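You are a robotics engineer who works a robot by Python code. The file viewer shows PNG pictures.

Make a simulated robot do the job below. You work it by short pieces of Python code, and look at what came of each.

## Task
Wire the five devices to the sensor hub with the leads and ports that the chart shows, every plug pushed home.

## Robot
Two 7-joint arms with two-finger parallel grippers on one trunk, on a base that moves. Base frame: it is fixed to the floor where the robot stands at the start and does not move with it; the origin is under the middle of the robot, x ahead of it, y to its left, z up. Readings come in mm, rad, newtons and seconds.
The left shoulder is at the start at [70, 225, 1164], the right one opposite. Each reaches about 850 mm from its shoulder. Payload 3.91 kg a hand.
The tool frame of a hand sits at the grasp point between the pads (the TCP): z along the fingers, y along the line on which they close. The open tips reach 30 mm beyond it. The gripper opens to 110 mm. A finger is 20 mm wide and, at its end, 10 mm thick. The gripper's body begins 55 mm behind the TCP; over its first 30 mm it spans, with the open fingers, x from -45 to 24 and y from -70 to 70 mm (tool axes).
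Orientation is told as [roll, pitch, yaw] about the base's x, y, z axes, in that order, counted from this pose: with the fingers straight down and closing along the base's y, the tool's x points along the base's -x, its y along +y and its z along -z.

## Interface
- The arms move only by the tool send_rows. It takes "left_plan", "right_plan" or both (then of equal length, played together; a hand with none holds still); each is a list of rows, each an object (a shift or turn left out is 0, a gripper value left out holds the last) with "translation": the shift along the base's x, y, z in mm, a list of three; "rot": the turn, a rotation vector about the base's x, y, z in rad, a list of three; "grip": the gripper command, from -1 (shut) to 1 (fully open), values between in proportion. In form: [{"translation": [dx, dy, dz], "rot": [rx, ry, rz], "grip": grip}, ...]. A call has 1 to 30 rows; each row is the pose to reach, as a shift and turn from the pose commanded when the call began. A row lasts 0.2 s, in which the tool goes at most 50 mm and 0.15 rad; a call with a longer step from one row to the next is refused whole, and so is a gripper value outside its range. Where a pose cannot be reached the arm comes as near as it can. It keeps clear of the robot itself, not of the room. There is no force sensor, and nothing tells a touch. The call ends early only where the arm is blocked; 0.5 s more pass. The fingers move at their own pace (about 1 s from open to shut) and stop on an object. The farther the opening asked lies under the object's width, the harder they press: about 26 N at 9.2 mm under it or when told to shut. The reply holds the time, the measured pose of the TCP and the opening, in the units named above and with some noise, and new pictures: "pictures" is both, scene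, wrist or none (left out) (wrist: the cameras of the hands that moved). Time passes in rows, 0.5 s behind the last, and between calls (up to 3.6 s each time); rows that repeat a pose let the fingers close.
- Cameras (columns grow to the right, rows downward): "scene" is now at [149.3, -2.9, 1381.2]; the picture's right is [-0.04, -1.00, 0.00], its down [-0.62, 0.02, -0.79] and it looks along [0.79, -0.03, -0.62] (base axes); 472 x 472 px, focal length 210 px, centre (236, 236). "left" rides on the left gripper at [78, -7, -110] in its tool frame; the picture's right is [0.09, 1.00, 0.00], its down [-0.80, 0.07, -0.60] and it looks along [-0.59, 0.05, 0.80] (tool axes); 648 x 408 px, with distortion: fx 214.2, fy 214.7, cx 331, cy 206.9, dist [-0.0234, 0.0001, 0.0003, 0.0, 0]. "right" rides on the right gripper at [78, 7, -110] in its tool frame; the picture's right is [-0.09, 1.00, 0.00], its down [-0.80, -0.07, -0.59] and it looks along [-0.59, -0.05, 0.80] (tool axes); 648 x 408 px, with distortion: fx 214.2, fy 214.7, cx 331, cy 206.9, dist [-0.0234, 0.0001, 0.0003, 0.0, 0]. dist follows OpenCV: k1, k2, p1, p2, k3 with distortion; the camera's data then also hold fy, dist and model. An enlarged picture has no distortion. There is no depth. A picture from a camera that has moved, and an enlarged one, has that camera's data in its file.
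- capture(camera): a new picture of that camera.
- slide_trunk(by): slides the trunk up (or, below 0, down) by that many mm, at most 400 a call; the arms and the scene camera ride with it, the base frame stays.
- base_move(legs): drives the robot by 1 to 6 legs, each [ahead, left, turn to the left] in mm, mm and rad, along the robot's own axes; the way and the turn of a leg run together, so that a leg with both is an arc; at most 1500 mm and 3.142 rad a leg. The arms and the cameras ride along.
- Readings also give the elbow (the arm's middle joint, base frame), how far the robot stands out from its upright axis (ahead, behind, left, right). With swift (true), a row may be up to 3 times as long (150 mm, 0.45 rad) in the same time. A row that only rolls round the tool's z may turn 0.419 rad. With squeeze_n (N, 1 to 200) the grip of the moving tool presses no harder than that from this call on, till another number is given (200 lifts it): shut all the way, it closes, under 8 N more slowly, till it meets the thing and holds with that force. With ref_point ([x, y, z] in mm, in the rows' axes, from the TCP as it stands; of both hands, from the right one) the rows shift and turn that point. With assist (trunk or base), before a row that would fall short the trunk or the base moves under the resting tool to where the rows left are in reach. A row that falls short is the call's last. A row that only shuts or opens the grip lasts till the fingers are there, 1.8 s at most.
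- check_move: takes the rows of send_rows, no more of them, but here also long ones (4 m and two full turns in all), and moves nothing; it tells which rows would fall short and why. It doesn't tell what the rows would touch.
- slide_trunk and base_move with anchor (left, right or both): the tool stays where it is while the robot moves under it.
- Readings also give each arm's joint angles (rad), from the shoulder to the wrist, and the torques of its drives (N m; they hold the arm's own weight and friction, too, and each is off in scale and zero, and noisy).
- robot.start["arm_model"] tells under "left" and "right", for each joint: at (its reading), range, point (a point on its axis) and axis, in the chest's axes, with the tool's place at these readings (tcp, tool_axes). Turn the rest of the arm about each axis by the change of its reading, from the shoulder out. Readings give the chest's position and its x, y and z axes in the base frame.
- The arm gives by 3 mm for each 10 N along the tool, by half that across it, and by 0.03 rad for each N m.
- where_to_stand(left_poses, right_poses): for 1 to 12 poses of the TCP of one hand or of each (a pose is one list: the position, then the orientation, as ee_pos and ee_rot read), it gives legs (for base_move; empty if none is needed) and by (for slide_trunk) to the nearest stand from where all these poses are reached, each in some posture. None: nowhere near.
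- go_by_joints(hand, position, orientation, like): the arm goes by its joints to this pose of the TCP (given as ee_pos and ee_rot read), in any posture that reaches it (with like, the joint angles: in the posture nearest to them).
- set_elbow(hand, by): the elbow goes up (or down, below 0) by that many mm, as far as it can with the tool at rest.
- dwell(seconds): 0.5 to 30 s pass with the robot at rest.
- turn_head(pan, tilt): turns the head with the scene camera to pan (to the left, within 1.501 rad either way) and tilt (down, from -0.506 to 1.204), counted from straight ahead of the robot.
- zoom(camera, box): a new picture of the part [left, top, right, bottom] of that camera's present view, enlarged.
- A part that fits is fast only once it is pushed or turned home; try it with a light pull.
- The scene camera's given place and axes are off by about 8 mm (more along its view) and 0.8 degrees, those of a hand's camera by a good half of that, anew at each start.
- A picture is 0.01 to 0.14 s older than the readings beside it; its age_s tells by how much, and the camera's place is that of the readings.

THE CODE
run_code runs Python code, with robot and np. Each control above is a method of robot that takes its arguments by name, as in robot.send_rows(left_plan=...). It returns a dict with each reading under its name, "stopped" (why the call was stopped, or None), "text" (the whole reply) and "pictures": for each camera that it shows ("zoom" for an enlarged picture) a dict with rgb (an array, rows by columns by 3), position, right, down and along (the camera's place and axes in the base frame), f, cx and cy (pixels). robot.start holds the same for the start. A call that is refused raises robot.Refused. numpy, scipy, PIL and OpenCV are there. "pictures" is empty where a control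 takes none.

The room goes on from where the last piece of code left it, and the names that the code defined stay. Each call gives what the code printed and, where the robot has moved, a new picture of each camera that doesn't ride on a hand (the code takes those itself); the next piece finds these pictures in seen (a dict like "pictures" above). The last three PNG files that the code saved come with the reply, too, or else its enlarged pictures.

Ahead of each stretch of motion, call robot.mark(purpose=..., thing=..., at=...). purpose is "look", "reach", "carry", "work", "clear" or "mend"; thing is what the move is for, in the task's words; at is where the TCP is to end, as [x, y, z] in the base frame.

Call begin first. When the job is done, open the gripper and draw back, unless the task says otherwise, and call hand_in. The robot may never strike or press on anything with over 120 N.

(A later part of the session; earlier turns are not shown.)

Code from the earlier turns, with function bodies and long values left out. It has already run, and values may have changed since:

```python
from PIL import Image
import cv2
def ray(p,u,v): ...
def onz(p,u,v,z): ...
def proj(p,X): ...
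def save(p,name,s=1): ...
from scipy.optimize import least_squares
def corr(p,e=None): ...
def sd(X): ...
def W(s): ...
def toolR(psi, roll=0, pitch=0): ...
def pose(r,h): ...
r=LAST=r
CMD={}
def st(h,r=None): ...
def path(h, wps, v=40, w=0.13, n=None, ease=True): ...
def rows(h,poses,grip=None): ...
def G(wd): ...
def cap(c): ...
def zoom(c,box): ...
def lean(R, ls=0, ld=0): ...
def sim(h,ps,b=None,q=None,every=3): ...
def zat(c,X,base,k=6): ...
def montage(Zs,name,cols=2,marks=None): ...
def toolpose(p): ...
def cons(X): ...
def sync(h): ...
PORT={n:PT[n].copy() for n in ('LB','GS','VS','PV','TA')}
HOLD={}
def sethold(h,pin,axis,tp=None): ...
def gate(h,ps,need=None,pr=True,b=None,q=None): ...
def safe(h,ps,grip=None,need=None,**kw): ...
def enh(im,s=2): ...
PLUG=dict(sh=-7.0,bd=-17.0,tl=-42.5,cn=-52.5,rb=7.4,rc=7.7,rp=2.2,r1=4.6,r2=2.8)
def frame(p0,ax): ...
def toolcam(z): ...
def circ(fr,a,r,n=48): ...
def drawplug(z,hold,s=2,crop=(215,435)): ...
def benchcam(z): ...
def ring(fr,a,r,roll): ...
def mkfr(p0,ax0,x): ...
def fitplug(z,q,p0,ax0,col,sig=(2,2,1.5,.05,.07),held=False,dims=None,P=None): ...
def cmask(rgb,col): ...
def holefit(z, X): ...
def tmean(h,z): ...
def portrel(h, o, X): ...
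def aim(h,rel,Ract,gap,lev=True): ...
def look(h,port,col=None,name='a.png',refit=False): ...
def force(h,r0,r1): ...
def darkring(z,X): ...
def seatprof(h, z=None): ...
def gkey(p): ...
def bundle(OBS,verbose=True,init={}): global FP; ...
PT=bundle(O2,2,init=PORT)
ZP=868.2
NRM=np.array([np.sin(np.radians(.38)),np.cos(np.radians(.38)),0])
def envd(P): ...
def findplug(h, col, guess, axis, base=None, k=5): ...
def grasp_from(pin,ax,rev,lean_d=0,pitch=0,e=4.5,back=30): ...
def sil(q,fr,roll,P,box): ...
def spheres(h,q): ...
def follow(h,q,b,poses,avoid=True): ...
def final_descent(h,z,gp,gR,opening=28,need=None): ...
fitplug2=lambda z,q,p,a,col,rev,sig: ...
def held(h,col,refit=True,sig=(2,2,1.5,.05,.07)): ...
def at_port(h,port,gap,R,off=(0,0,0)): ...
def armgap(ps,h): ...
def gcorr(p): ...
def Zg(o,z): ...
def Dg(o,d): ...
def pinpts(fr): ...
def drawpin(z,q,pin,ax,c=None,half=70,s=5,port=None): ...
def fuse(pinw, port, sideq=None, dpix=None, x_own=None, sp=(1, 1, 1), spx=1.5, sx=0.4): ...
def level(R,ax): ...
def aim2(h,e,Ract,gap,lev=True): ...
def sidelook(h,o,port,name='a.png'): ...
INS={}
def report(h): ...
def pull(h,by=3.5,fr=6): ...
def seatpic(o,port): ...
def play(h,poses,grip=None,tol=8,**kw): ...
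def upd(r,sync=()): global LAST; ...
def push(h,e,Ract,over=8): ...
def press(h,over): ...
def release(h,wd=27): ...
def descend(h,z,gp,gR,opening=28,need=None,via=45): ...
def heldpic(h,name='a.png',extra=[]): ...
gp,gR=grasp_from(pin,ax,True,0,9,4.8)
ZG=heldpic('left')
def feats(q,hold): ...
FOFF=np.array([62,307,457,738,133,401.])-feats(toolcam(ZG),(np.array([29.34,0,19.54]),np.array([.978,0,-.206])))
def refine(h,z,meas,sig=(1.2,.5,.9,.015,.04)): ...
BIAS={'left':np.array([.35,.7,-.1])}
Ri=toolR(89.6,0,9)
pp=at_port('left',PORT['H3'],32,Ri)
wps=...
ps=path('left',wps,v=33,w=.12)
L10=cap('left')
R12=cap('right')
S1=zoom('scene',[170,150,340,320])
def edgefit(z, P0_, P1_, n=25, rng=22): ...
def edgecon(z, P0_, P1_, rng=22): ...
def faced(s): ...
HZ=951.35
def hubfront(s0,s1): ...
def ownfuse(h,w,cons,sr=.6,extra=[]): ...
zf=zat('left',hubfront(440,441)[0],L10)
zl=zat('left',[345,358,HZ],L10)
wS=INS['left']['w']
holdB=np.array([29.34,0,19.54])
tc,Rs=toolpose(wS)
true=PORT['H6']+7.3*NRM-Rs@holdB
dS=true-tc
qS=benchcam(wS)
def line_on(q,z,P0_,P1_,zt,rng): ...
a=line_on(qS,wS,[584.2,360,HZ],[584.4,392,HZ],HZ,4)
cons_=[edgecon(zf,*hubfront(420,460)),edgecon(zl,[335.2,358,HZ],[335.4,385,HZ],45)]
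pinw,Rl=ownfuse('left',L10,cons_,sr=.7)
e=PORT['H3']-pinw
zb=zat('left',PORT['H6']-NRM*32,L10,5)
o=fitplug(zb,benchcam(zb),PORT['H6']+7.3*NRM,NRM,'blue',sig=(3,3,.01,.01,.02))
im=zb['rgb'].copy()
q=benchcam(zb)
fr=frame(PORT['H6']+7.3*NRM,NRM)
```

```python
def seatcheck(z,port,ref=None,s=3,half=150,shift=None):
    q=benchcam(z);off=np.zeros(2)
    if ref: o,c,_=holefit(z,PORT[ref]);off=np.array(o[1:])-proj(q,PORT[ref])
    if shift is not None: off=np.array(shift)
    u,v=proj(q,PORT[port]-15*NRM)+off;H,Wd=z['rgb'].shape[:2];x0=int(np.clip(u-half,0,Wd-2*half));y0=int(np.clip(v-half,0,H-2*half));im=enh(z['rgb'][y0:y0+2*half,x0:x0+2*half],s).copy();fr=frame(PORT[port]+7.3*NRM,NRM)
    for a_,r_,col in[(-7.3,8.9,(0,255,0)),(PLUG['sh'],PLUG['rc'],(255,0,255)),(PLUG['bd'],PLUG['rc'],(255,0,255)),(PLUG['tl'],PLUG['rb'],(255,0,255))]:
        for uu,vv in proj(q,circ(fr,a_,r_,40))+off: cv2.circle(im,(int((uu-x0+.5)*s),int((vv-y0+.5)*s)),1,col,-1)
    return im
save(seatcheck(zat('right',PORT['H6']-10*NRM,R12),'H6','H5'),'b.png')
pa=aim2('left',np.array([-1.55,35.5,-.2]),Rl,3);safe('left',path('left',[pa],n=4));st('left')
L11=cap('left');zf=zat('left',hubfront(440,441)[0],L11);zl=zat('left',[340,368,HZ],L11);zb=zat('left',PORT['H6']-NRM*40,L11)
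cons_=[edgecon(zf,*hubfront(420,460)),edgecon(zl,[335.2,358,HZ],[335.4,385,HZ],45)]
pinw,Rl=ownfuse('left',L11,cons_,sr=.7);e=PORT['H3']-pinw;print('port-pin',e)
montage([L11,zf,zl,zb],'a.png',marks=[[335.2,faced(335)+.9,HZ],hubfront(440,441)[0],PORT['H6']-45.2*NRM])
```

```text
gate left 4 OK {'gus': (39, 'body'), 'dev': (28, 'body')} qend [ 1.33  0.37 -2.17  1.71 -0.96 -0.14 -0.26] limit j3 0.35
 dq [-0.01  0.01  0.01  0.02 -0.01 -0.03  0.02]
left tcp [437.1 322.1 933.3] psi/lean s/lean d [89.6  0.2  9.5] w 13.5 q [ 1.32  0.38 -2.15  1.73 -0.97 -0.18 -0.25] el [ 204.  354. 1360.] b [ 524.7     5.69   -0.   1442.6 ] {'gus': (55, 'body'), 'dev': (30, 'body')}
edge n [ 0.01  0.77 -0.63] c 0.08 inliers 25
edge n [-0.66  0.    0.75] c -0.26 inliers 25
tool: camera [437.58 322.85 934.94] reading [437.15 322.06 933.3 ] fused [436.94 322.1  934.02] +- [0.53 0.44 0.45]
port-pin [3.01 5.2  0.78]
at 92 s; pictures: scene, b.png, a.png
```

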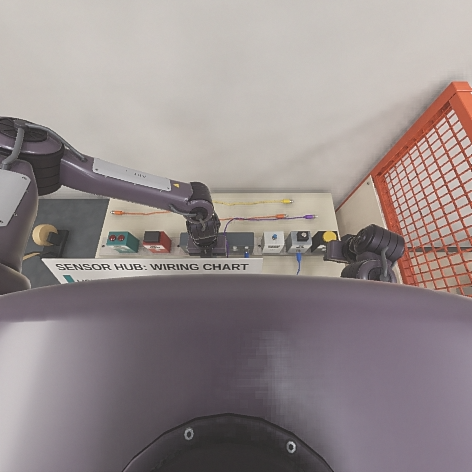

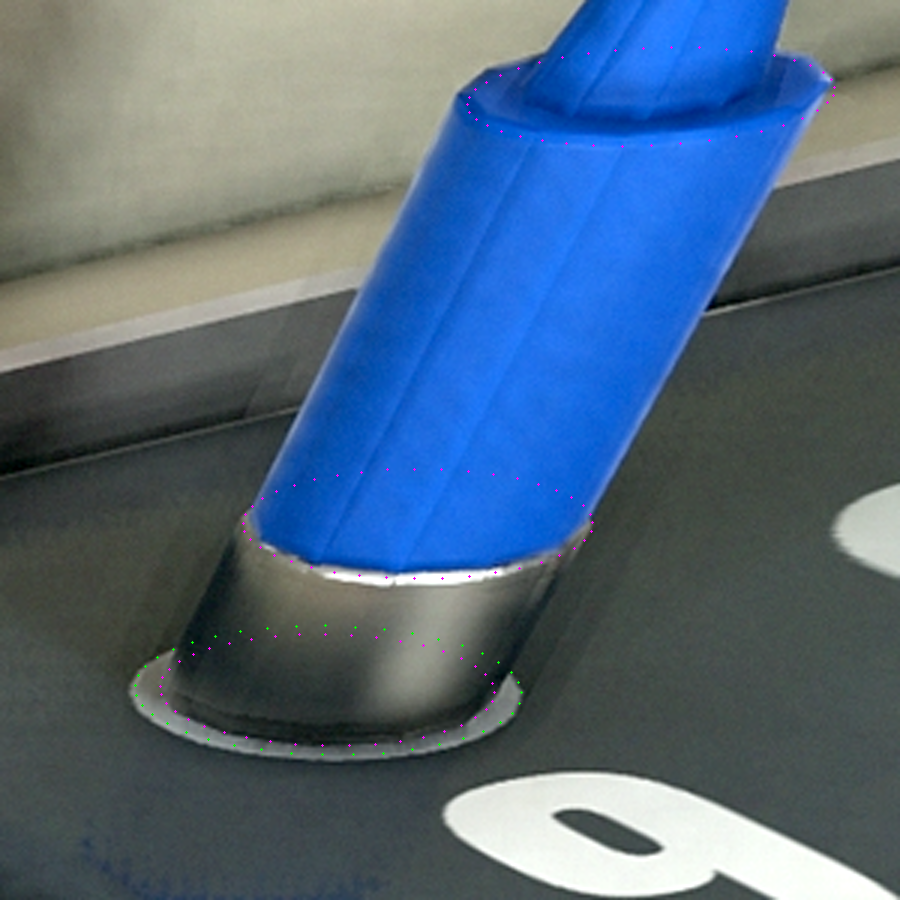

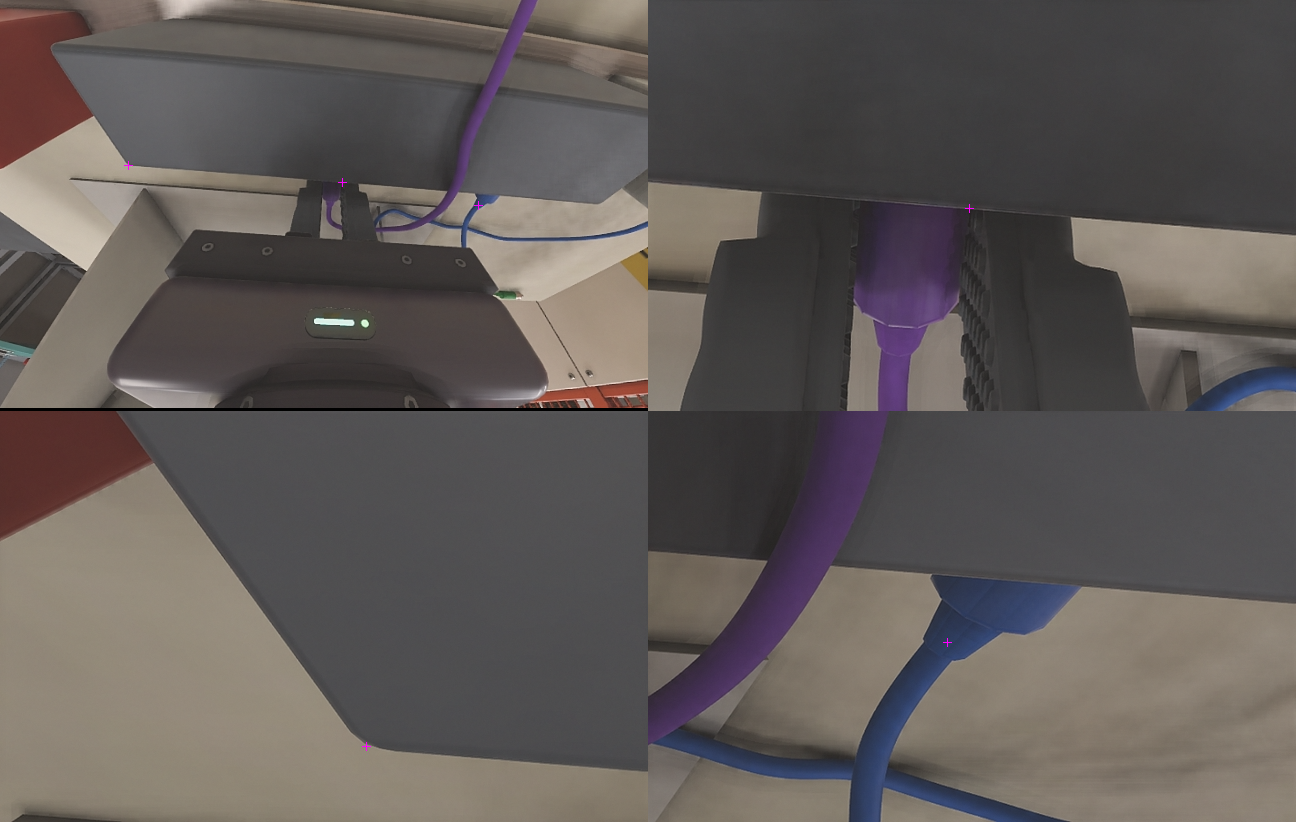

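```python
def hubpose(h='left',sr=.8):
    w=cap(h);q=benchcam(w);t=toolpose(w)[0];s0=t[0];cons_=[edgecon(zat(h,hubfront(s0,s0+1)[0],w),*hubfront(max(338,s0-20),min(581,s0+20)),rng=30)]
    for se,dd in((335.2,2),(584.1,0)):
        u,v=proj(q,[se,366,HZ])
        if 20<u<630 and 20<v<225: cons_.append(edgecon(zat(h,[se,366,HZ],w),[se,357+dd,HZ],[se+.15,377+dd,HZ],40))
    pinw,R=ownfuse(h,w,cons_,sr=sr);return pinw,R,w
pinw,Rl,w=hubpose();e=PORT['H3']-pinw;print('port-pin',e)
pa=aim2('left',e,Rl,1.8,False);print(pa[0]-CMD['left'][0]);safe('left',path('left',[pa],n=2))
pinw,Rl,w=hubpose();e=PORT['H3']-pinw;print('port-pin',e,Rl@HOLD['left'][1])
```

```text
edge n [ 0.01  0.77 -0.63] c 0.10 inliers 25
edge n [-0.66  0.    0.75] c -0.26 inliers 25
edge n [-0.48  0.   -0.88] c 0.41 inliers 25
tool: camera [437.58 322.85 934.94] reading [437.15 322.06 933.3 ] fused [437.4  322.41 934.44] +- [0.34 0.38 0.24]
port-pin [2.54 4.89 0.36]
[2.52 0.89 0.36]
gate left 2 OK {'dev': (28, 'body')} qend [ 1.31  0.37 -2.14  1.7  -0.98 -0.16 -0.27] limit j3 0.42
 dq [ 0.01 -0.   -0.01  0.03  0.01 -0.02  0.03]
edge n [ 0.01  0.77 -0.64] c -0.84 inliers 25
edge n [-0.65  0.    0.76] c -0.39 inliers 25
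edge n [-0.48  0.   -0.88] c -0.04 inliers 24
tool: camera [439.62 324.48 934.77] reading [441.18 322.66 933.9 ] fused [440.01 323.15 934.56] +- [0.34 0.38 0.24]
port-pin [-0.08  4.16  0.25] [ 0.  1. -0.]
at 93 s; pictures: scene, 238_zoom.png, 239_zoom.png, 240_zoom.png
```

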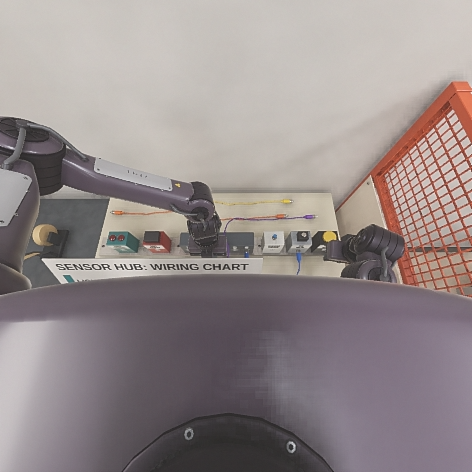

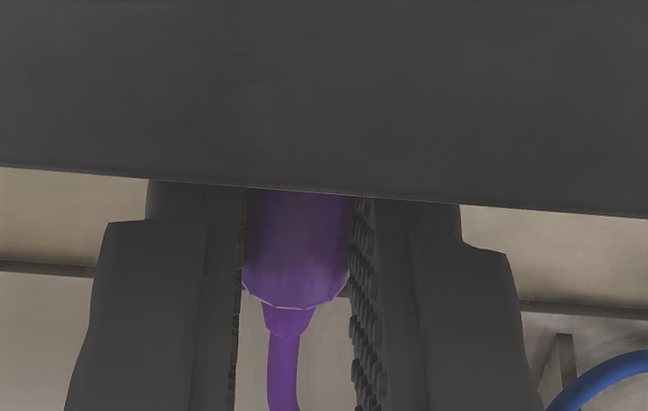

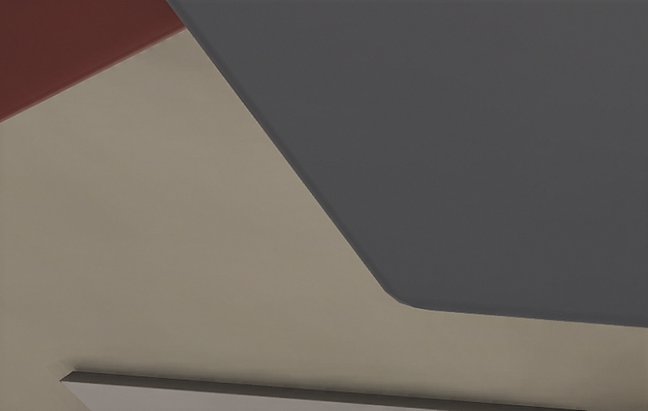

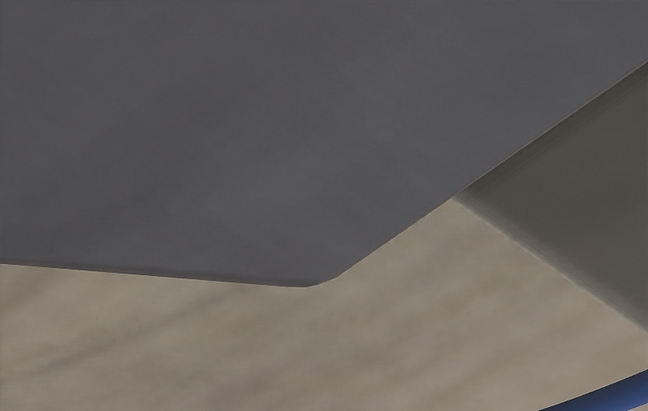

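```python
robot.mark(purpose='work',thing='push the purple plug into hub port 3',at=list(W(CMD['left'][0]+NRM*12)))
def tailpic(h):
    z=zoom(h,[277,160,385,228]);m=cmask(z['rgb'],COL[h]);return z
COL={'left':'purple'}
z0_=tailpic('left')
push('left',e,Rl,8)
pinw,Rl,w=hubpose();print('pin - home',pinw-PORT['H3']-7.3*NRM)
z1_=tailpic('left');Image.fromarray(np.hstack([drawplug(x,HOLD['left']) for x in (z0_,z1_)])).save('a.png')
```

```text
gate left 8 OK {'dev': (28, 'body')} qend [ 1.31  0.37 -2.11  1.64 -1.   -0.12 -0.32] limit j3 0.42
 dq [ 0.01 -0.01 -0.03  0.03  0.02  0.    0.04]
force [ 0.6  13.23 -2.58] pin [439.44 360.96 910.73] cmd-seat 8.00000000000001 w 13.4
edge n [ 0.    0.71 -0.7 ] c 0.69 inliers 22
edge n [-0.65  0.    0.76] c -0.87 inliers 25
edge n [-0.48  0.   -0.88] c 1.63 inliers 24
tool: camera [439.92 335.36 937.17] reading [439.18 334.13 935.  ] fused [439.36 334.59 935.6 ] +- [0.34 0.42 0.24]
pin - home [-0.46 -0.38  0.41]
at 96 s; pictures: scene, a.png
```

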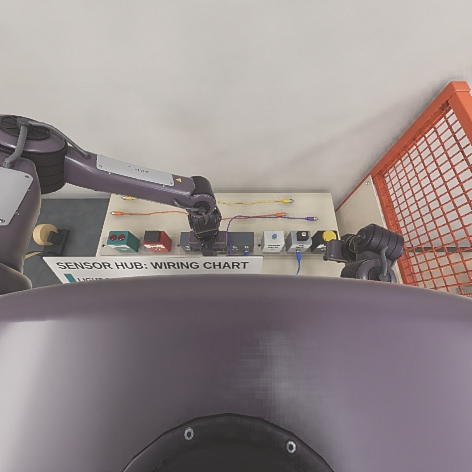

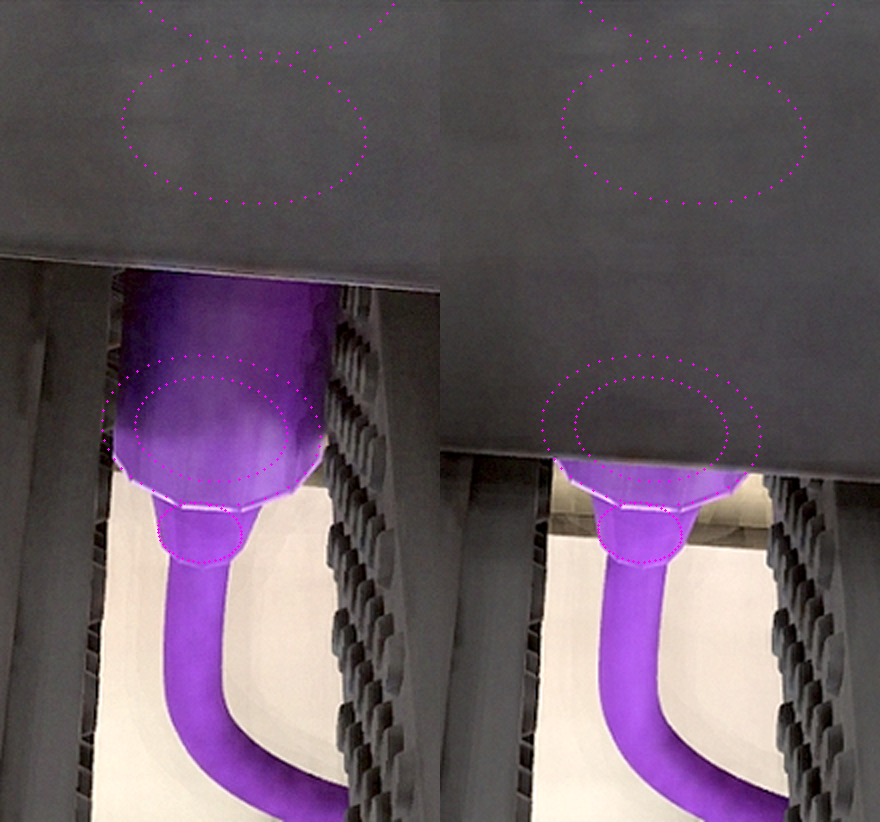

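```python
I=INS['left'];safe('left',[(I['seat']+NRM*t,I['R']) for t in (10.5,10.5,6,1,-2,-3.5)],need=dict(dev=-2),tol=20);report('left')
pinw,Rl,w=hubpose();print('pin - home',pinw-PORT['H3']-7.3*NRM)
z2_=tailpic('left');Image.fromarray(np.hstack([drawplug(x,HOLD['left']) for x in (z1_,z2_)])).save('a.png')
```

```text
gate left 6 OK {'dev': (28, 'body')} qend [ 1.3   0.37 -2.12  1.67 -1.   -0.15 -0.3 ] limit j3 0.43
 dq [ 0.02 -0.   -0.02  0.03  0.02 -0.02  0.03]
force [-0.44 -3.8   1.88] pin [439.37 361.6  909.93] cmd-seat -3.4999999999999725 w 13.4
edge n [ 0.    0.73 -0.69] c -1.28 inliers 21
edge n [-0.66  0.    0.76] c 0.40 inliers 25
edge n [-0.49  0.   -0.87] c -0.00 inliers 24
tool: camera [439.9  335.97 934.95] reading [439.18 333.71 934.5 ] fused [439.47 334.31 935.11] +- [0.33 0.41 0.24]
pin - home [-0.42 -0.14  0.47]
at 99 s; pictures: scene, a.png
```

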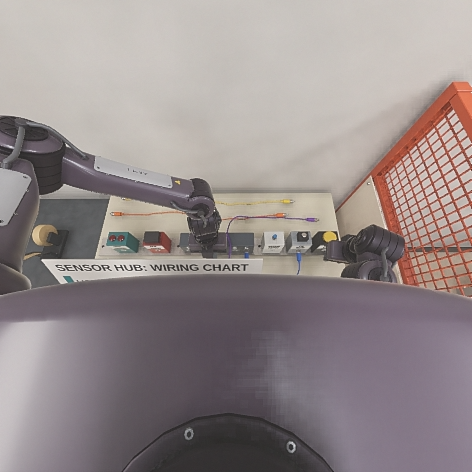

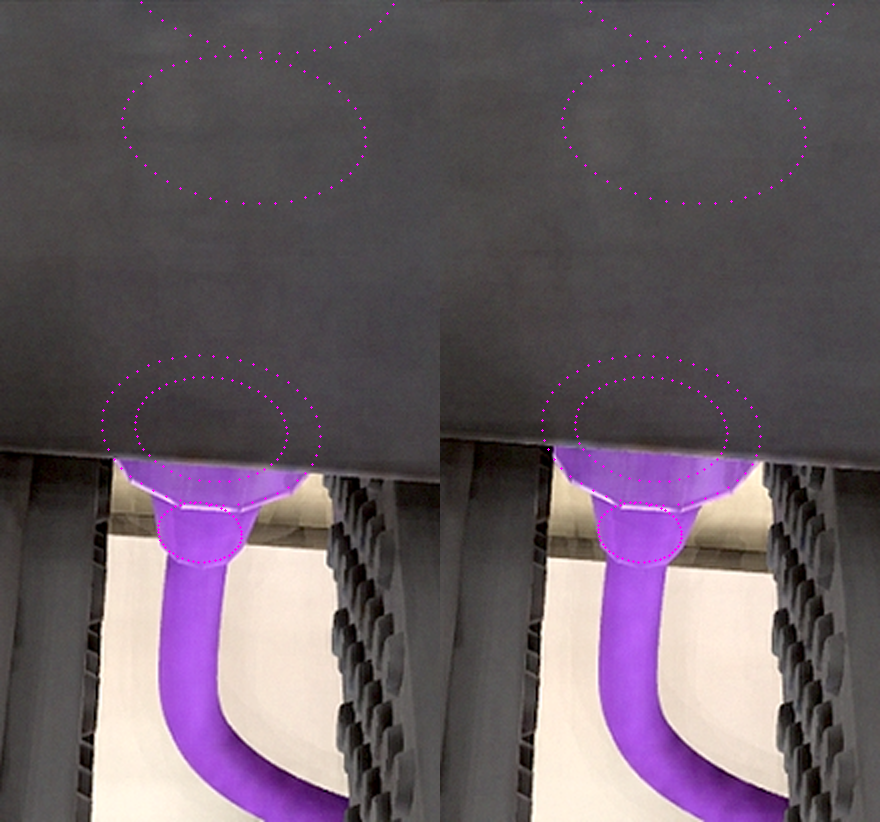

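```python
def scene_plug(col,box):
    z=zoom('scene',box);m=(cmask(z['rgb'],col)>.5).astype(np.uint8);dt=cv2.distanceTransform(m,cv2.DIST_L2,5);k=dt>.62*dt.max()
    n,lab,stt,cen=cv2.connectedComponentsWithStats(k.astype(np.uint8));i=1+stt[1:,4].argmax();vv,uu=np.nonzero(lab==i)
    P=np.array([sd(onz(corr(z),u,v,ZP)) for u,v in zip(uu,vv)]);c=P.mean(0);a=np.linalg.svd(P-c)[2][0];a[2]=0;return c,a/np.linalg.norm(a),z
c,a,z=scene_plug('purple',[265,180,344,259]);a=a*np.sign(a[0]);print(c,a);save(z,'a.png',1.5)
pinR=c+30.3*a
def chain(h,segs,q=None,start=None,pr=True):
    CM=CMD[h];q=np.array(LAST[h+'_joint angles']) if q is None else q
    if start is not None: CMD[h]=start
    out=[]
    try:
        for wps in segs:
            ps=path(h,wps,v=35,w=.125);ok,Q,mn=gate(h,ps,q=q,pr=pr);q=Q[-1];CMD[h]=ps[-1];out.append((ok,mn,q))
    finally: CMD[h]=CM
    return out
sync('right')
for pit in (0,4,8):
    gp,gR=grasp_from(pinR,a,False,0,pit,5);Ri=toolR(-90.4,0,pit);pT=PORT['TA']+[0,-42,24]
    print('pitch',pit)
    chain('right',[[([812,400,1045],toolR(-140,0,4)),(gp+[0,0,110],gR)],[(gp,gR)],[(gp+[0,0,70],gR),([822,470,1050],toolR(-165,0,pit)),([829,330,1050],toolR(-105,0,pit)),([829,300,990],Ri),(pT,Ri)]])
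```

```text
[815.2  487.86 868.2 ] [ 1.   -0.05  0.  ]
pitch 0
gate right 14 OK {} qend [ 0.16  0.11 -0.05  1.57  0.63 -1.77  1.02] limit j6 0.16
gate right 6 OK {'dev': (29, 'body')} qend [ 0.19 -0.06  0.14  1.25  0.55 -1.41  0.95] limit j6 0.26
gate right 19 OK {'dev': (15, 'body')} qend [-0.42 -0.13  0.28  1.96  0.06 -1.52 -0.37] limit j6 0.09
pitch 4
gate right 14 OK {} qend [ 0.16  0.17 -0.13  1.57  0.64 -1.77  1.1 ] limit j6 0.16
gate right 6 OK {'dev': (29, 'body')} qend [ 0.18 -0.01  0.04  1.25  0.55 -1.41  1.03] limit j6 0.27
gate right 19 OK {'dev': (18, 'body')} qend [-0.45 -0.19  0.31  1.99  0.08 -1.44 -0.44] limit j6 0.13
pitch 8
gate right 14 OK {} qend [ 0.17  0.22 -0.22  1.57  0.63 -1.77  1.17] limit j6 0.16
gate right 6 OK {'dev': (29, 'body')} qend [ 0.17  0.04 -0.07  1.25  0.56 -1.41  1.13] limit j6 0.27
gate right 19 OK {'dev': (22, 'body')} qend [-0.46 -0.28  0.36  2.01  0.07 -1.35 -0.51] limit j2 0.12
at 99 s; pictures: a.png
```

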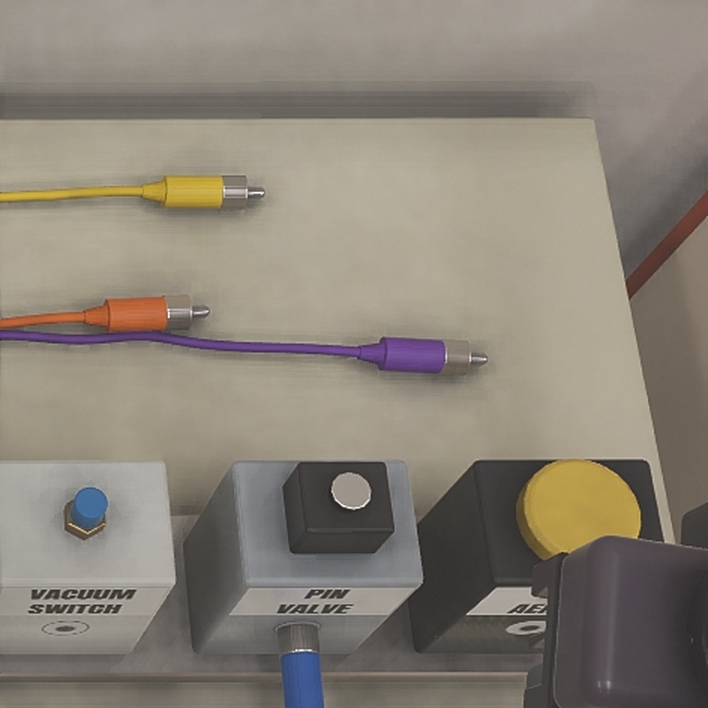

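```python
def both(psl,psr,gl=None,gr=None,need=None):
    okl,Ql,_=gate('left',psl,need);okr,Qr,_=gate('right',psr,need)
    m=min((np.linalg.norm(spheres('left',a)[0][2:,None]-spheres('right',b_)[0][None,2:],axis=2)-spheres('left',a)[1][2:,None]-spheres('right',b_)[1][None,2:]).min() for a,b_ in zip(Ql,Qr))
    if not(okl and okr and m>40): raise RuntimeError('gate refused %s'%m)
    r=robot.send_rows(left_plan=rows('left',psl,gl),right_plan=rows('right',psr,gr));CMD['left']=psl[-1];CMD['right']=psr[-1];upd(r)
    for h,Q in(('left',Ql),('right',Qr)):
        e=np.linalg.norm(pose(r,h)[0]-CMD[h][0]);print(h,'off',round(e,1),'dq',np.array(r[h+'_joint angles'])-Q[-1])
        if r.get('stopped'): CMD[h]=pose(r,h)
    return r
gpR,gRR=grasp_from(pinR,a,False,0,5,5)
carry=[(gpR+[0,0,70],gRR),([828,475,1130],lean(toolR(182),0,-28)),([865,360,1105],lean(toolR(-150),0,-22)),([865,275,1020],lean(toolR(-120),0,-8))]
wR=[([812,400,1040],lean(toolR(-140),0,-12)),(gpR+[0,0,105],gRR)]
chain('right',[wR,[(gpR,gRR)],carry,[([835,280,960],toolR(-95,0,5)),(pT,toolR(-90.4,0,5))]])
gpL,gRL=grasp_from(PT['oL'],np.array([-1.,0,0]),True,0,5,5)
p0,Rr=INS['left']['seat'],INS['left']['R']
wL=[(p0+[0,3,50],Rr),([400,370,1040],toolR(97,0,8)),([250,450,1050],toolR(135,0,6)),([110,515,1030],toolR(172,0,5)),(gpL+[0,0,105],gRL)]
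chain('left',[wL,[(gpL,gRL)]],start=(p0,Rr))
```

```text
gate right 14 OK {} qend [ 0.17  0.18 -0.18  1.55  0.72 -1.76  1.05] limit j4 0.20
gate right 5 OK {'dev': (29, 'body')} qend [ 0.19 -0.01  0.02  1.24  0.62 -1.4   0.99] limit j6 0.29
gate right 18 OK {'dev': (29, 'body'), 'fence': (62, 'body')} qend [-0.5  -0.27  0.37  2.28  0.53 -1.6  -0.46] limit j2 0.13
gate right 7 OK {'dev': (19, 'body'), 'fence': (64, 'body')} qend [-0.43 -0.23  0.27  1.98  0.4  -1.41 -0.74] limit j2 0.13
gate left 18 OK {'dev': (40, 'body'), 'wall': (39, 'j6')} qend [ 1.4   0.88 -2.04  0.9  -1.    0.35  0.14] limit j5 0.33
gate left 5 OK {'chart': (52, 'el'), 'wall': (39, 'j6')} qend [ 1.09  0.57 -2.13  0.38 -0.78  0.59  0.16] limit j4 0.35
at 99 s; pictures: none, as the robot has not moved
```

```python
robot.mark(purpose='clear',thing='purple plug in hub port 3',at=list(W(wL[1][0])))
release('left')
robot.mark(purpose='reach',thing='right plug of the purple lead',at=list(W(gpR)))
n=17;psl=path('left',wL,n=n);psr=path('right',wR,n=n)
both(psl,psr,[None]*4+[G(32)]*(n-4),G(32));st('left');st('right')
R13=cap('right');L12=cap('left');montage([L12,zoom('scene',[150,150,350,350])],'b.png')
pin,ax=findplug('right','purple',pinR,a,R13)
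```

```text
gate left 4 OK {'dev': (28, 'body')} qend [ 1.31  0.37 -2.12  1.67 -0.99 -0.14 -0.3 ] limit j3 0.43
 dq [ 0.01 -0.01 -0.02  0.03  0.01 -0.01  0.03]
gate left 17 OK {'dev': (42, 'body'), 'wall': (39, 'j6')} qend [ 1.4   0.87 -2.04  0.9  -1.    0.36  0.14] limit j5 0.33
gate right 17 OK {} qend [ 0.17  0.18 -0.17  1.55  0.72 -1.76  1.05] limit j4 0.20
left off 2.1 dq [ 0.03  0.05 -0.01  0.08  0.01 -0.03  0.03]
right off 2.4 dq [-0.03  0.    0.01  0.05 -0.04 -0.02  0.03]
left tcp [ 52.1 528.1 996.9] psi/lean s/lean d [179.9  -5.    0.4] w 32.4 q [ 1.42  0.92 -2.05  0.98 -0.99  0.33  0.16] el [  73.  272. 1403.] b [ 524.7     5.69   -0.   1441.3 ] {'wall': (49, 'j6')}
right tcp [811.6 486.4 997.9] psi/lean s/lean d [177.1  -4.6   0.6] w 31.4 q [ 0.14  0.18 -0.16  1.6   0.68 -1.77  1.08] el [ 802.  138. 1153.] b [ 524.7     5.69   -0.   1441.3 ] {}
plug [846.84 488.64 868.36] [ 1.   -0.08 -0.  ] az -4.5 cost 8
at 105 s; pictures: scene, b.png, a.png
```

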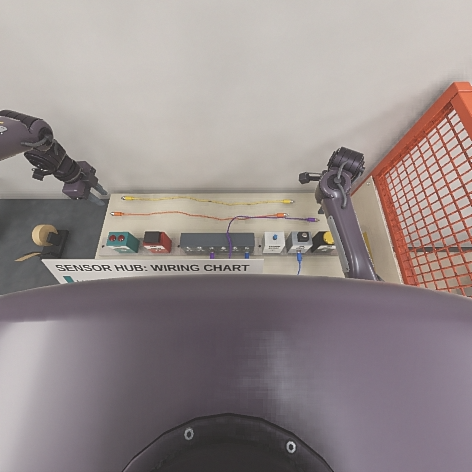

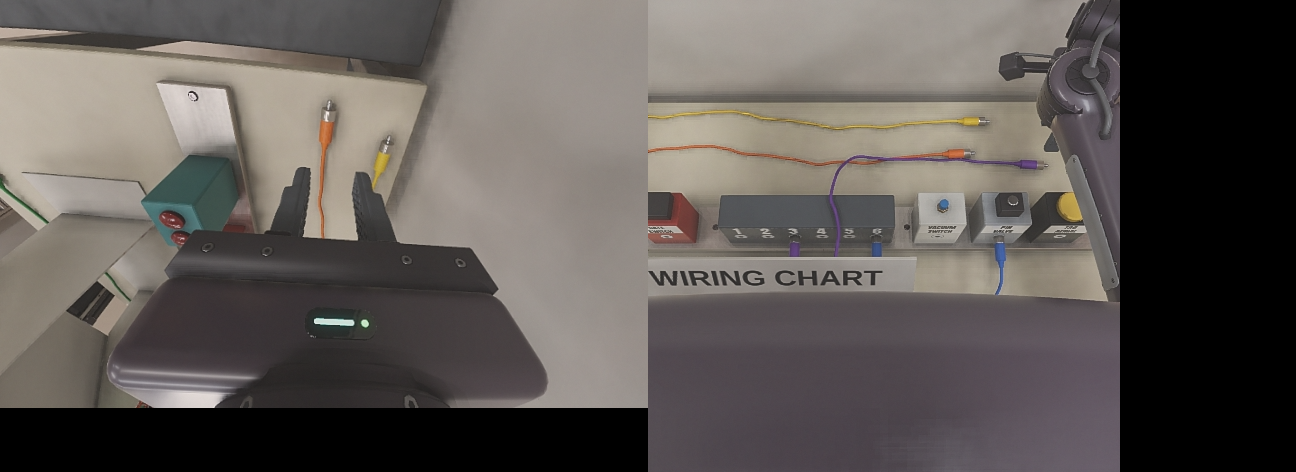

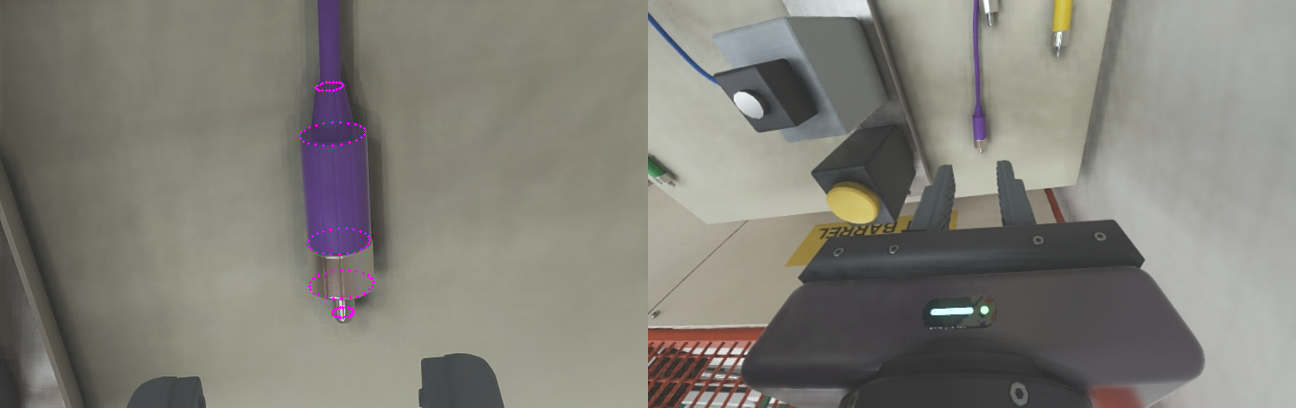

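```python
gp,gR=grasp_from(pin,ax,False,0,5,5.2)
descend('right',R13,gp,gR);sethold('right',pin,ax)
ZG,o=held('right','purple',refit=False);print(HOLD['right'])
robot.mark(purpose='carry',thing='purple lead to the tag aerial',at=list(W(pT)))
carry=[(gp+[0,0,70],gR),([828,470,1130],lean(toolR(182),0,-28)),([855,390,1120],lean(toolR(-160),0,-24))]
safe('right',path('right',carry,v=33,w=.12),need=dict(fence=50));st('right')
montage([cap('right'),zoom('scene',[180,160,360,340])],'a.png')
```

```text
gate right 6 OK {'dev': (32, 'body')} qend [ 0.2  -0.    0.02  1.23  0.6  -1.4   1.04] limit j6 0.35
 dq [-0.03 -0.    0.01  0.04  0.01 -0.01 -0.02]
right tcp [816.2 490.4 892.8] psi/lean s/lean d [175.5  -4.9   0.4] w 13.8 q [ 0.17 -0.    0.02  1.27  0.61 -1.41  1.02] el [ 747.  146. 1151.] b [ 524.7     5.69   -0.   1441.3 ] {'dev': (25, 'body')}
plug [-28.48  -0.37  26.63] [-1.   -0.01  0.09] pitch 5.2 shift [-1.46 -0.08  0.59 -0.01 -0.    0.52] 10 [0.28 0.08 0.44 0.   0.02 0.04]
(array([-29.9 ,  -0.  ,  27.26]), array([-1.  ,  0.  ,  0.09]))
gate right 12 OK {'dev': (32, 'body'), 'fence': (78, 'j6')} qend [-0.23 -0.12  0.26  2.33  0.58 -1.69  0.36] limit j4 0.19
 dq [-0.01 -0.02  0.02  0.02  0.   -0.01 -0.03]
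right tcp [ 855.1  388.7 1120.4] psi/lean s/lean d [-161.6    0.2  -23.9] w 13.8 q [-0.24 -0.14  0.28  2.34  0.58 -1.7   0.33] el [ 711.   24. 1148.] b [ 524.7     5.69   -0.   1441.7 ] {}
at 110 s; pictures: scene, a.png
```

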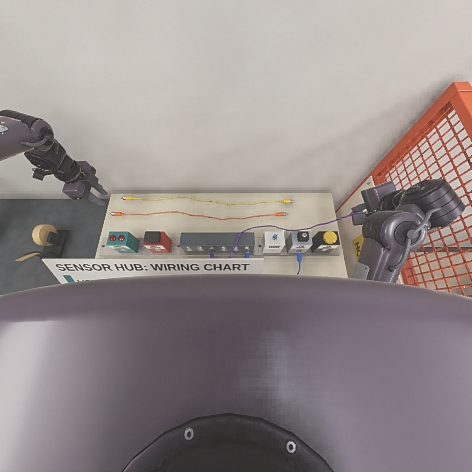

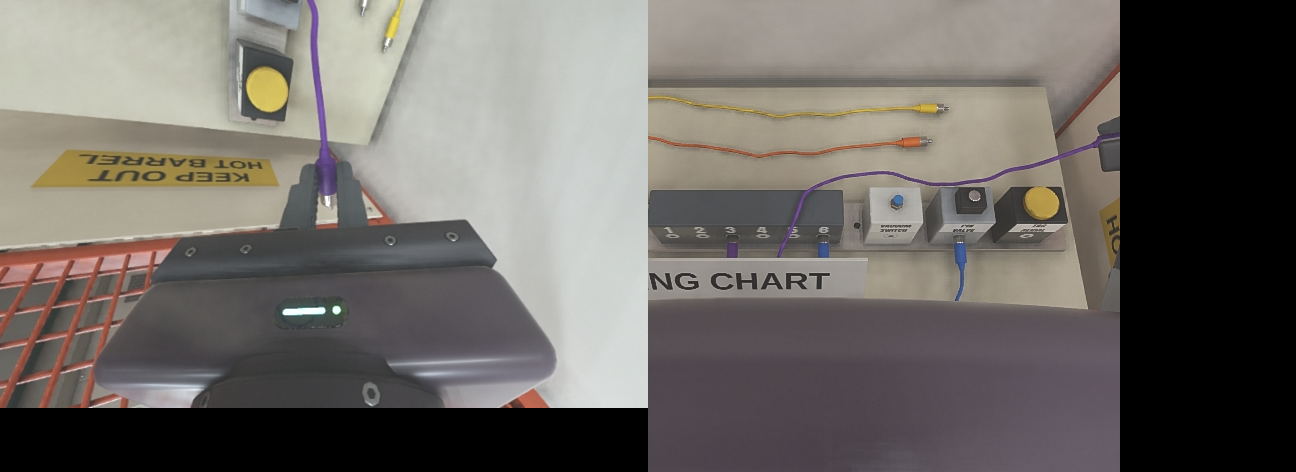

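```python
wps=[([880,345,1110],lean(toolR(-135),0,-20)),([880,305,1075],lean(toolR(-115),0,-12))]
safe('right',path('right',wps,v=25,w=.12),need=dict(fence=40));st('right')
montage([cap('right'),zoom('scene',[180,160,360,340])],'a.png')
```

```text
gate right 9 OK {'fence': (46, 'body')} qend [-0.39 -0.2   0.42  2.35  0.46 -1.74 -0.48] limit j4 0.14
EXTRA ["right hand out of reach, approached as far as the arm can: row 3 (row 3: the arm would meet the robot's body; short by 15.0 mm and 0.122 rad)"]
OFF 85.41532233278949
right tcp [ 862.   376.9 1117.5] psi/lean s/lean d [-155.5    0.2  -22.8] w 13.8 q [-0.26 -0.17  0.33  2.36  0.55 -1.71  0.2 ] el [ 701.   22. 1149.] b [ 524.7     5.69   -0.   1441.7 ] {}
Traceback (most recent call last):
  File "code81", line 3, in <module>
    safe('right',path('right',wps,v=25,w=.12),need=dict(fence=40));st('right')
    ~~~~^^^^^^^^^^^^^^^^^^^^^^^^^^^^^^^^^^^^^^^^^^^^^^^^^^^^^^^^^^
  File "code39", line 17, in safe
    r=play(h,ps,grip,**kw);print(' dq',np.array(r[h+'_joint angles'])-Q[-1]);return r
  File "code67", line 8, in play
    if r.get('stopped') or e>tol: print('OFF',e);st(h);raise RuntimeError('move fell short')
                                                       ^^^^^^^^^^^^^^^^^^^^^^^^^^^^^^^^^^^^^
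RuntimeError: move fell short
at 111 s; pictures: scene
```

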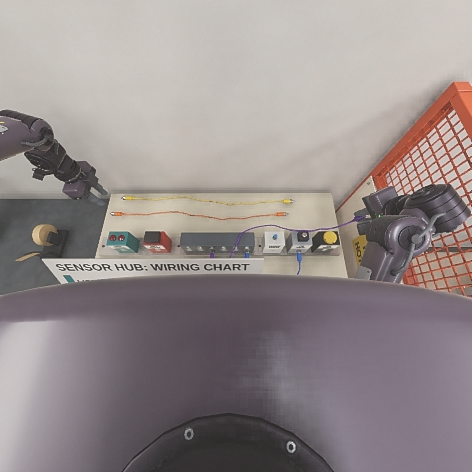

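```python
def reach(h,ps):
    t=robot.check_move(**{h+'_plan':rows(h,ps[:30])})['text'];ok=t.startswith('every row');
    if not ok: print(t)
    return ok
def safe(h,ps,grip=None,need=None,**kw):
    ok,Q,mn=gate(h,ps,need)
    if not ok or not reach(h,ps): raise RuntimeError('gate refused')
    r=play(h,ps,grip,**kw);print(' dq',np.array(r[h+'_joint angles'])-Q[-1]);return r
w=sync('right')
for ls in (-6,-10,-14):
    wps=[([875,355,1110],lean(toolR(-145),ls,-20)),([880,305,1075],lean(toolR(-118),ls,-12))]
    ps=path('right',wps,v=25,w=.12);print(ls);Q=sim('right',ps,every=3);gate('right',ps);print(reach('right',ps))
```

```text
-6
2 [-0.38 -0.06  0.28  2.38  0.48 -1.65  0.18] el [ 737.  -18. 1156.] {}
5 [-0.46 -0.12  0.33  2.38  0.39 -1.66 -0.12] el [ 722.  -40. 1165.] {'fence': (55, 'body')}
7 [-0.49 -0.12  0.34  2.38  0.35 -1.65 -0.21] el [ 719.  -49. 1170.] {'fence': (53, 'body')}
gate right 8 OK {'fence': (53, 'body')} qend [-0.49 -0.12  0.34  2.38  0.35 -1.65 -0.21] limit j4 0.13
right hand would fall short: row 5, 6, 7, 8 (row 5: the arm would meet the robot's body; short by 12.0 mm and 0.105 rad; another posture of the arm reaches the last pose; with assist the robot looks for a place from which the rows are in reach)
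False
-10
2 [-0.41  0.03  0.21  2.38  0.49 -1.62  0.33] el [ 763.  -26. 1159.] {}
5 [-0.5   0.01  0.24  2.39  0.41 -1.61  0.1 ] el [ 758.  -53. 1169.] {}
8 [-0.56 -0.    0.26  2.39  0.34 -1.61 -0.07] el [ 754.  -69. 1178.] {'fence': (57, 'body')}
gate right 9 OK {'fence': (57, 'body')} qend [-0.56 -0.    0.26  2.39  0.34 -1.61 -0.07] limit j4 0.12
True
-14
2 [-0.43  0.11  0.17  2.39  0.49 -1.6   0.43] el [ 785.  -33. 1163.] {}
5 [-0.56  0.16  0.17  2.4   0.41 -1.58  0.27] el [ 802.  -65. 1181.] {}
8 [-0.63  0.15  0.19  2.4   0.34 -1.57  0.1 ] el [ 798.  -83. 1190.] {}
gate right 9 OK {'fence': (62, 'body')} qend [-0.63  0.15  0.19  2.4   0.34 -1.57  0.1 ] limit j4 0.11
True
at 111 s; pictures: scene
```

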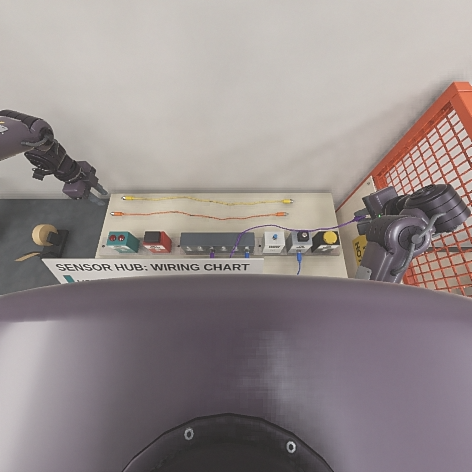

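```python
wps=[([875,355,1110],lean(toolR(-145),-12,-20)),([880,305,1075],lean(toolR(-118),-12,-12))]
safe('right',path('right',wps,v=25,w=.12),need=dict(fence=45));st('right')
montage([cap('right'),zoom('scene',[190,175,350,335])],'a.png')
```

```text
gate right 9 OK {'fence': (60, 'body')} qend [-0.6   0.07  0.23  2.4   0.34 -1.59  0.01] limit j4 0.11
 dq [-0.01 -0.03  0.02  0.01 -0.02  0.   -0.02]
right tcp [ 879.5  305.8 1075.4] psi/lean s/lean d [-117.1  -12.   -11.7] w 13.8 q [-0.61  0.04  0.25  2.41  0.32 -1.58 -0.  ] el [ 762.  -77. 1186.] b [ 524.7     5.69   -0.   1441.5 ] {'fence': (58, 'body')}
at 113 s; pictures: scene, a.png
```

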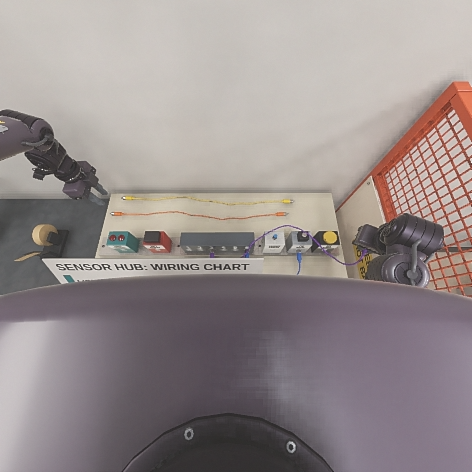

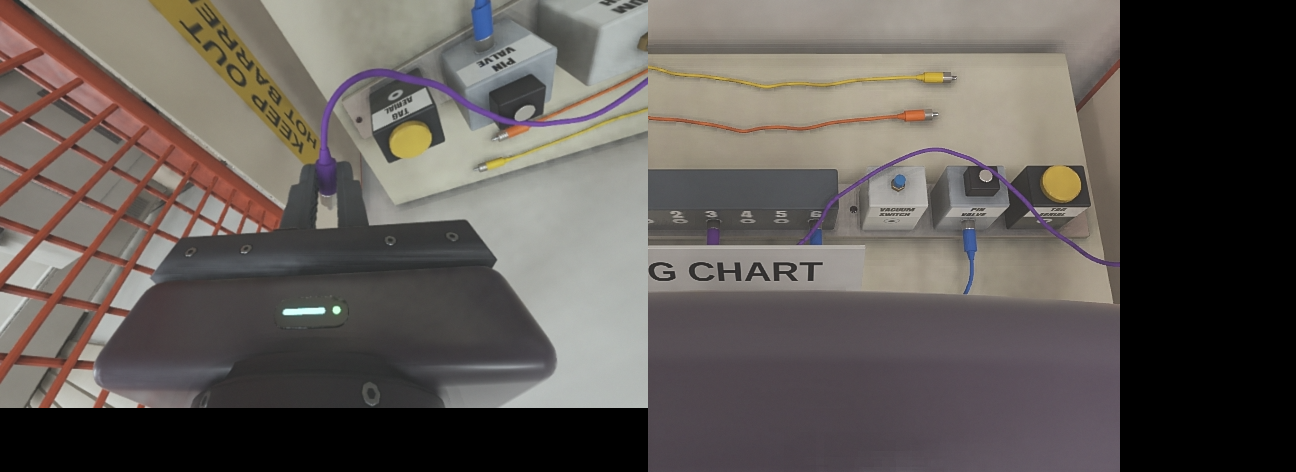

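```python
def cable3d(pa_,pb_,col,step=14):
    def pts(p):
        m=(cmask(p['rgb'],col)>.5).astype(np.uint8);dt=cv2.distanceTransform(m,cv2.DIST_L2,3);k=(dt>=cv2.dilate(dt,np.ones((3,3)))-.3)&(m>0);v,u=np.nonzero(k);q=benchcam(p)
        return q['position'],np.array([ray(q,a,b_)[1] for a,b_ in zip(u,v)]),u
    oa,Da,ua=pts(pa_);ob,Db,ub=pts(pb_);out=[];w0=ob-oa
    for i in np.argsort(ua)[::step]:
        d=Da[i];c=Db@d;ta=(w0@d-c*(Db@w0))/(1-c*c);tb=ta*c-Db@w0;X=oa+ta[:,None]*d;e=np.linalg.norm(X-ob-tb[:,None]*Db,axis=1);e[(X[:,2]<855)|(ta<60)]=99;j=e.argmin()
        if e[j]<1.5: out.append(X[j])
    return np.array(out)
C=cable3d(cap('right'),zoom('scene',[200,190,380,320]),'purple',16);print(C.round())
```

```text
[[ 875.  290. 1040.]
 [ 867.  280. 1043.]
 [ 879.  300. 1055.]
 [ 852.  270. 1033.]
 [ 846.  270. 1029.]
 [ 835.  269. 1033.]
 [ 827.  265. 1048.]
 [ 829.  290.  992.]
 [ 818.  297.  996.]
 [ 809.  309.  990.]
 [ 794.  323.  988.]
 [ 785.  339.  986.]
 [ 772.  361.  983.]
 [ 752.  388.  977.]
 [ 745.  381.  996.]
 [ 741.  377. 1008.]
 [ 732.  376. 1014.]
 [ 740.  347. 1045.]
 [ 685.  408.  988.]
 [ 673.  408.  984.]
 [ 747.  303. 1083.]]
at 113 s; pictures: 288_zoom.png
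```

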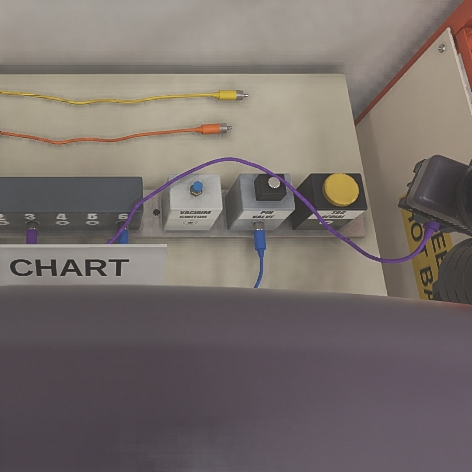

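```python
for wps in ([([885,255,1050],lean(toolR(-105),-12,-2)),([885,190,1010],lean(toolR(-100),-10,6)),([880,150,985],lean(toolR(-100),-10,8))],):
    ps=path('right',wps,v=22,w=.1);Q=sim('right',ps,every=2);gate('right',ps);print(reach('right',ps))
ps=path('right',wps[:2],v=22,w=.1)
safe('right',ps,need=dict(fence=45));st('right')
montage([cap('right'),zoom('scene',[190,175,350,335])],'a.png')
```

```text
1 [-0.63  0.06  0.25  2.39  0.29 -1.61 -0.04] el [ 772.  -85. 1188.] {'fence': (57, 'body')}
3 [-0.69  0.07  0.27  2.38  0.25 -1.65 -0.14] el [ 775. -101. 1198.] {'fence': (55, 'body')}
5 [-0.76  0.01  0.29  2.37  0.23 -1.63 -0.22] el [ 759. -119. 1211.] {'fence': (53, 'body')}
7 [-0.83 -0.04  0.31  2.34  0.22 -1.59 -0.29] el [ 744. -134. 1225.] {'fence': (53, 'body')}
9 [-0.91 -0.08  0.3   2.32  0.22 -1.5  -0.3 ] el [ 731. -151. 1243.] {'fence': (57, 'body')}
10 [-0.93 -0.09  0.3   2.32  0.22 -1.49 -0.31] el [ 728. -154. 1247.] {'fence': (57, 'body')}
gate right 11 OK {'fence': (53, 'body')} qend [-0.93 -0.09  0.3   2.32  0.22 -1.49 -0.31] limit j4 0.12
True
gate right 9 OK {'fence': (52, 'body')} qend [-0.82 -0.03  0.31  2.34  0.22 -1.6  -0.29] limit j4 0.12
 dq [-0.   -0.03  0.02  0.01 -0.02  0.01 -0.03]
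right tcp [ 884.5  192.6 1011.3] psi/lean s/lean d [-100.2   -9.9    6.2] w 13.8 q [-0.82 -0.06  0.33  2.35  0.2  -1.59 -0.32] el [ 735. -126. 1224.] b [ 524.63    5.76   -0.   1441.5 ] {'fence': (50, 'body')}
at 115 s; pictures: scene, a.png
```

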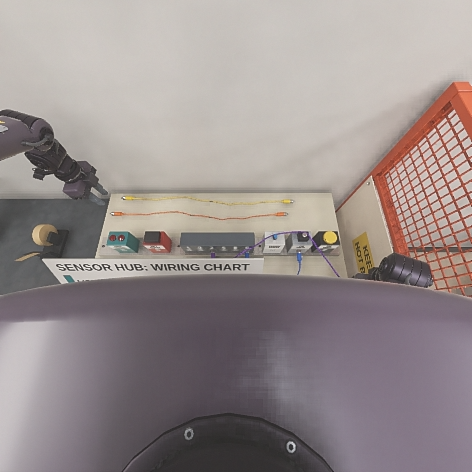

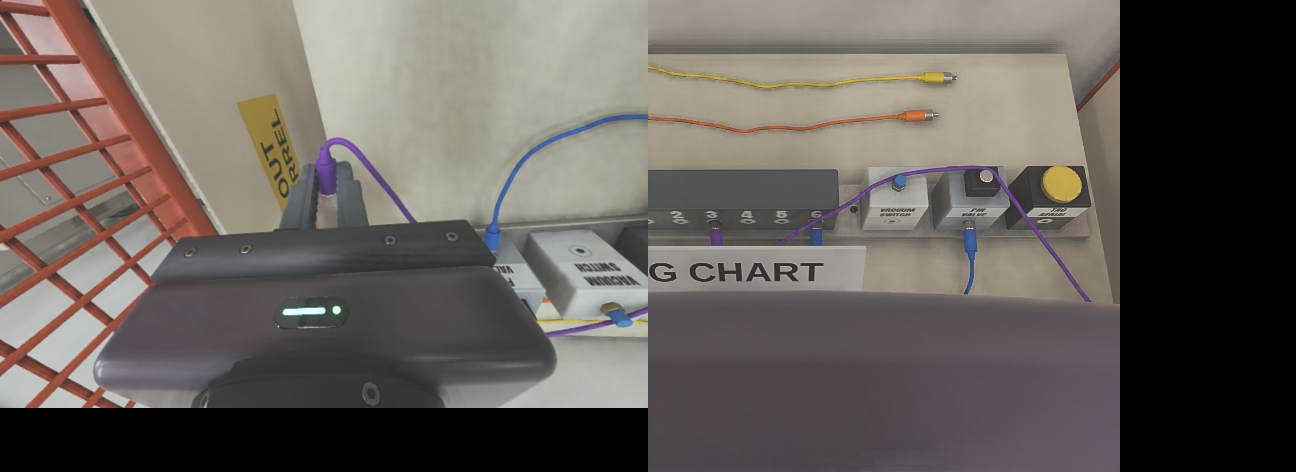

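```python
ZG2,o=held('right','purple',refit=True,sig=(2,2,1.5,.08,.12))
Ri=toolR(-90.4,0,np.degrees(np.arcsin(HOLD['right'][1][2])));pp=at_port('right',PORT['TA'],12,Ri);print(pp[0])
ps=path('right',[([860,240,990],lean(toolR(-97),-5,0)),([835,283,950],lean(Ri,-3,0)),(pp[0],lean(Ri,0,0))],v=28,w=.1)
safe('right',ps,need=dict(fence=45));st('right')
def look(h,port,col=None,name='a.png',refit=True):
    z2=zoom(h,[275,168,383,236]);z1=zoom(h,[275,140,383,208])
    if col:
        o=fitplug(z1,toolcam(z1),*HOLD[h],col,held=True,sig=(1.5,1.5,1.,.05,.07));print('plug',o[0],o[1],'shift',o[2],round(o[3]))
        if refit: HOLD[h]=o[:2]
    oo,c,s_=holefit(z2,PORT[port]);rel,R=portrel(h,oo,PORT[port]);e=rel-R@HOLD[h][0]
    print('hole',np.round(oo[1:],1),c-PORT[port],round(s_),'port-pin',e,'axis',R@HOLD[h][1],'tool-cmd',tmean(h,z2)[0]-CMD[h][0])
    a=drawplug(z2,HOLD[h]);cv2.drawMarker(a,(int((oo[1]-215+.5)*2),int((oo[2]+.5)*2)),(255,0,0),cv2.MARKER_CROSS,11,1)
    w=cap(h);Image.fromarray(np.hstack([drawplug(z1,HOLD[h]),a,np.vstack([w['rgb'],np.zeros((822-408,648,3),np.uint8)])])).save(name)
    return e,R
e,R=look('right','TA','purple');save(zoom('scene',[195,205,345,305]),'b.png',2)
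```

```text
plug [-28.69  -0.46  26.54] [-1.   -0.01  0.07] pitch 4.3 shift [-1.26 -0.14  0.24 -0.01  0.01 -0.  ] 14 [0.32 0.07 0.47 0.   0.02 0.04]
[829.15 306.55 934.16]
gate right 8 OK {'dev': (20, 'body'), 'fence': (55, 'body')} qend [-0.46 -0.21  0.31  2.    0.11 -1.43 -0.47] limit j4 0.18
right hand would fall short: row 6, 7, 8 (row 6: the arm would meet the robot's body; short by 12.0 mm and 0.017 rad; another posture of the arm reaches the last pose; with assist the robot looks for a place from which the rows are in reach)
Traceback (most recent call last):
  File "code86", line 5, in <module>
    safe('right',ps,need=dict(fence=45));st('right')
    ~~~~^^^^^^^^^^^^^^^^^^^^^^^^^^^^^^^^
  File "code82", line 8, in safe
    if not ok or not reach(h,ps): raise RuntimeError('gate refused')
                                  ^^^^^^^^^^^^^^^^^^^^^^^^^^^^^^^^^^
RuntimeError: gate refused
at 115 s; pictures: scene, 295_zoom.png
```

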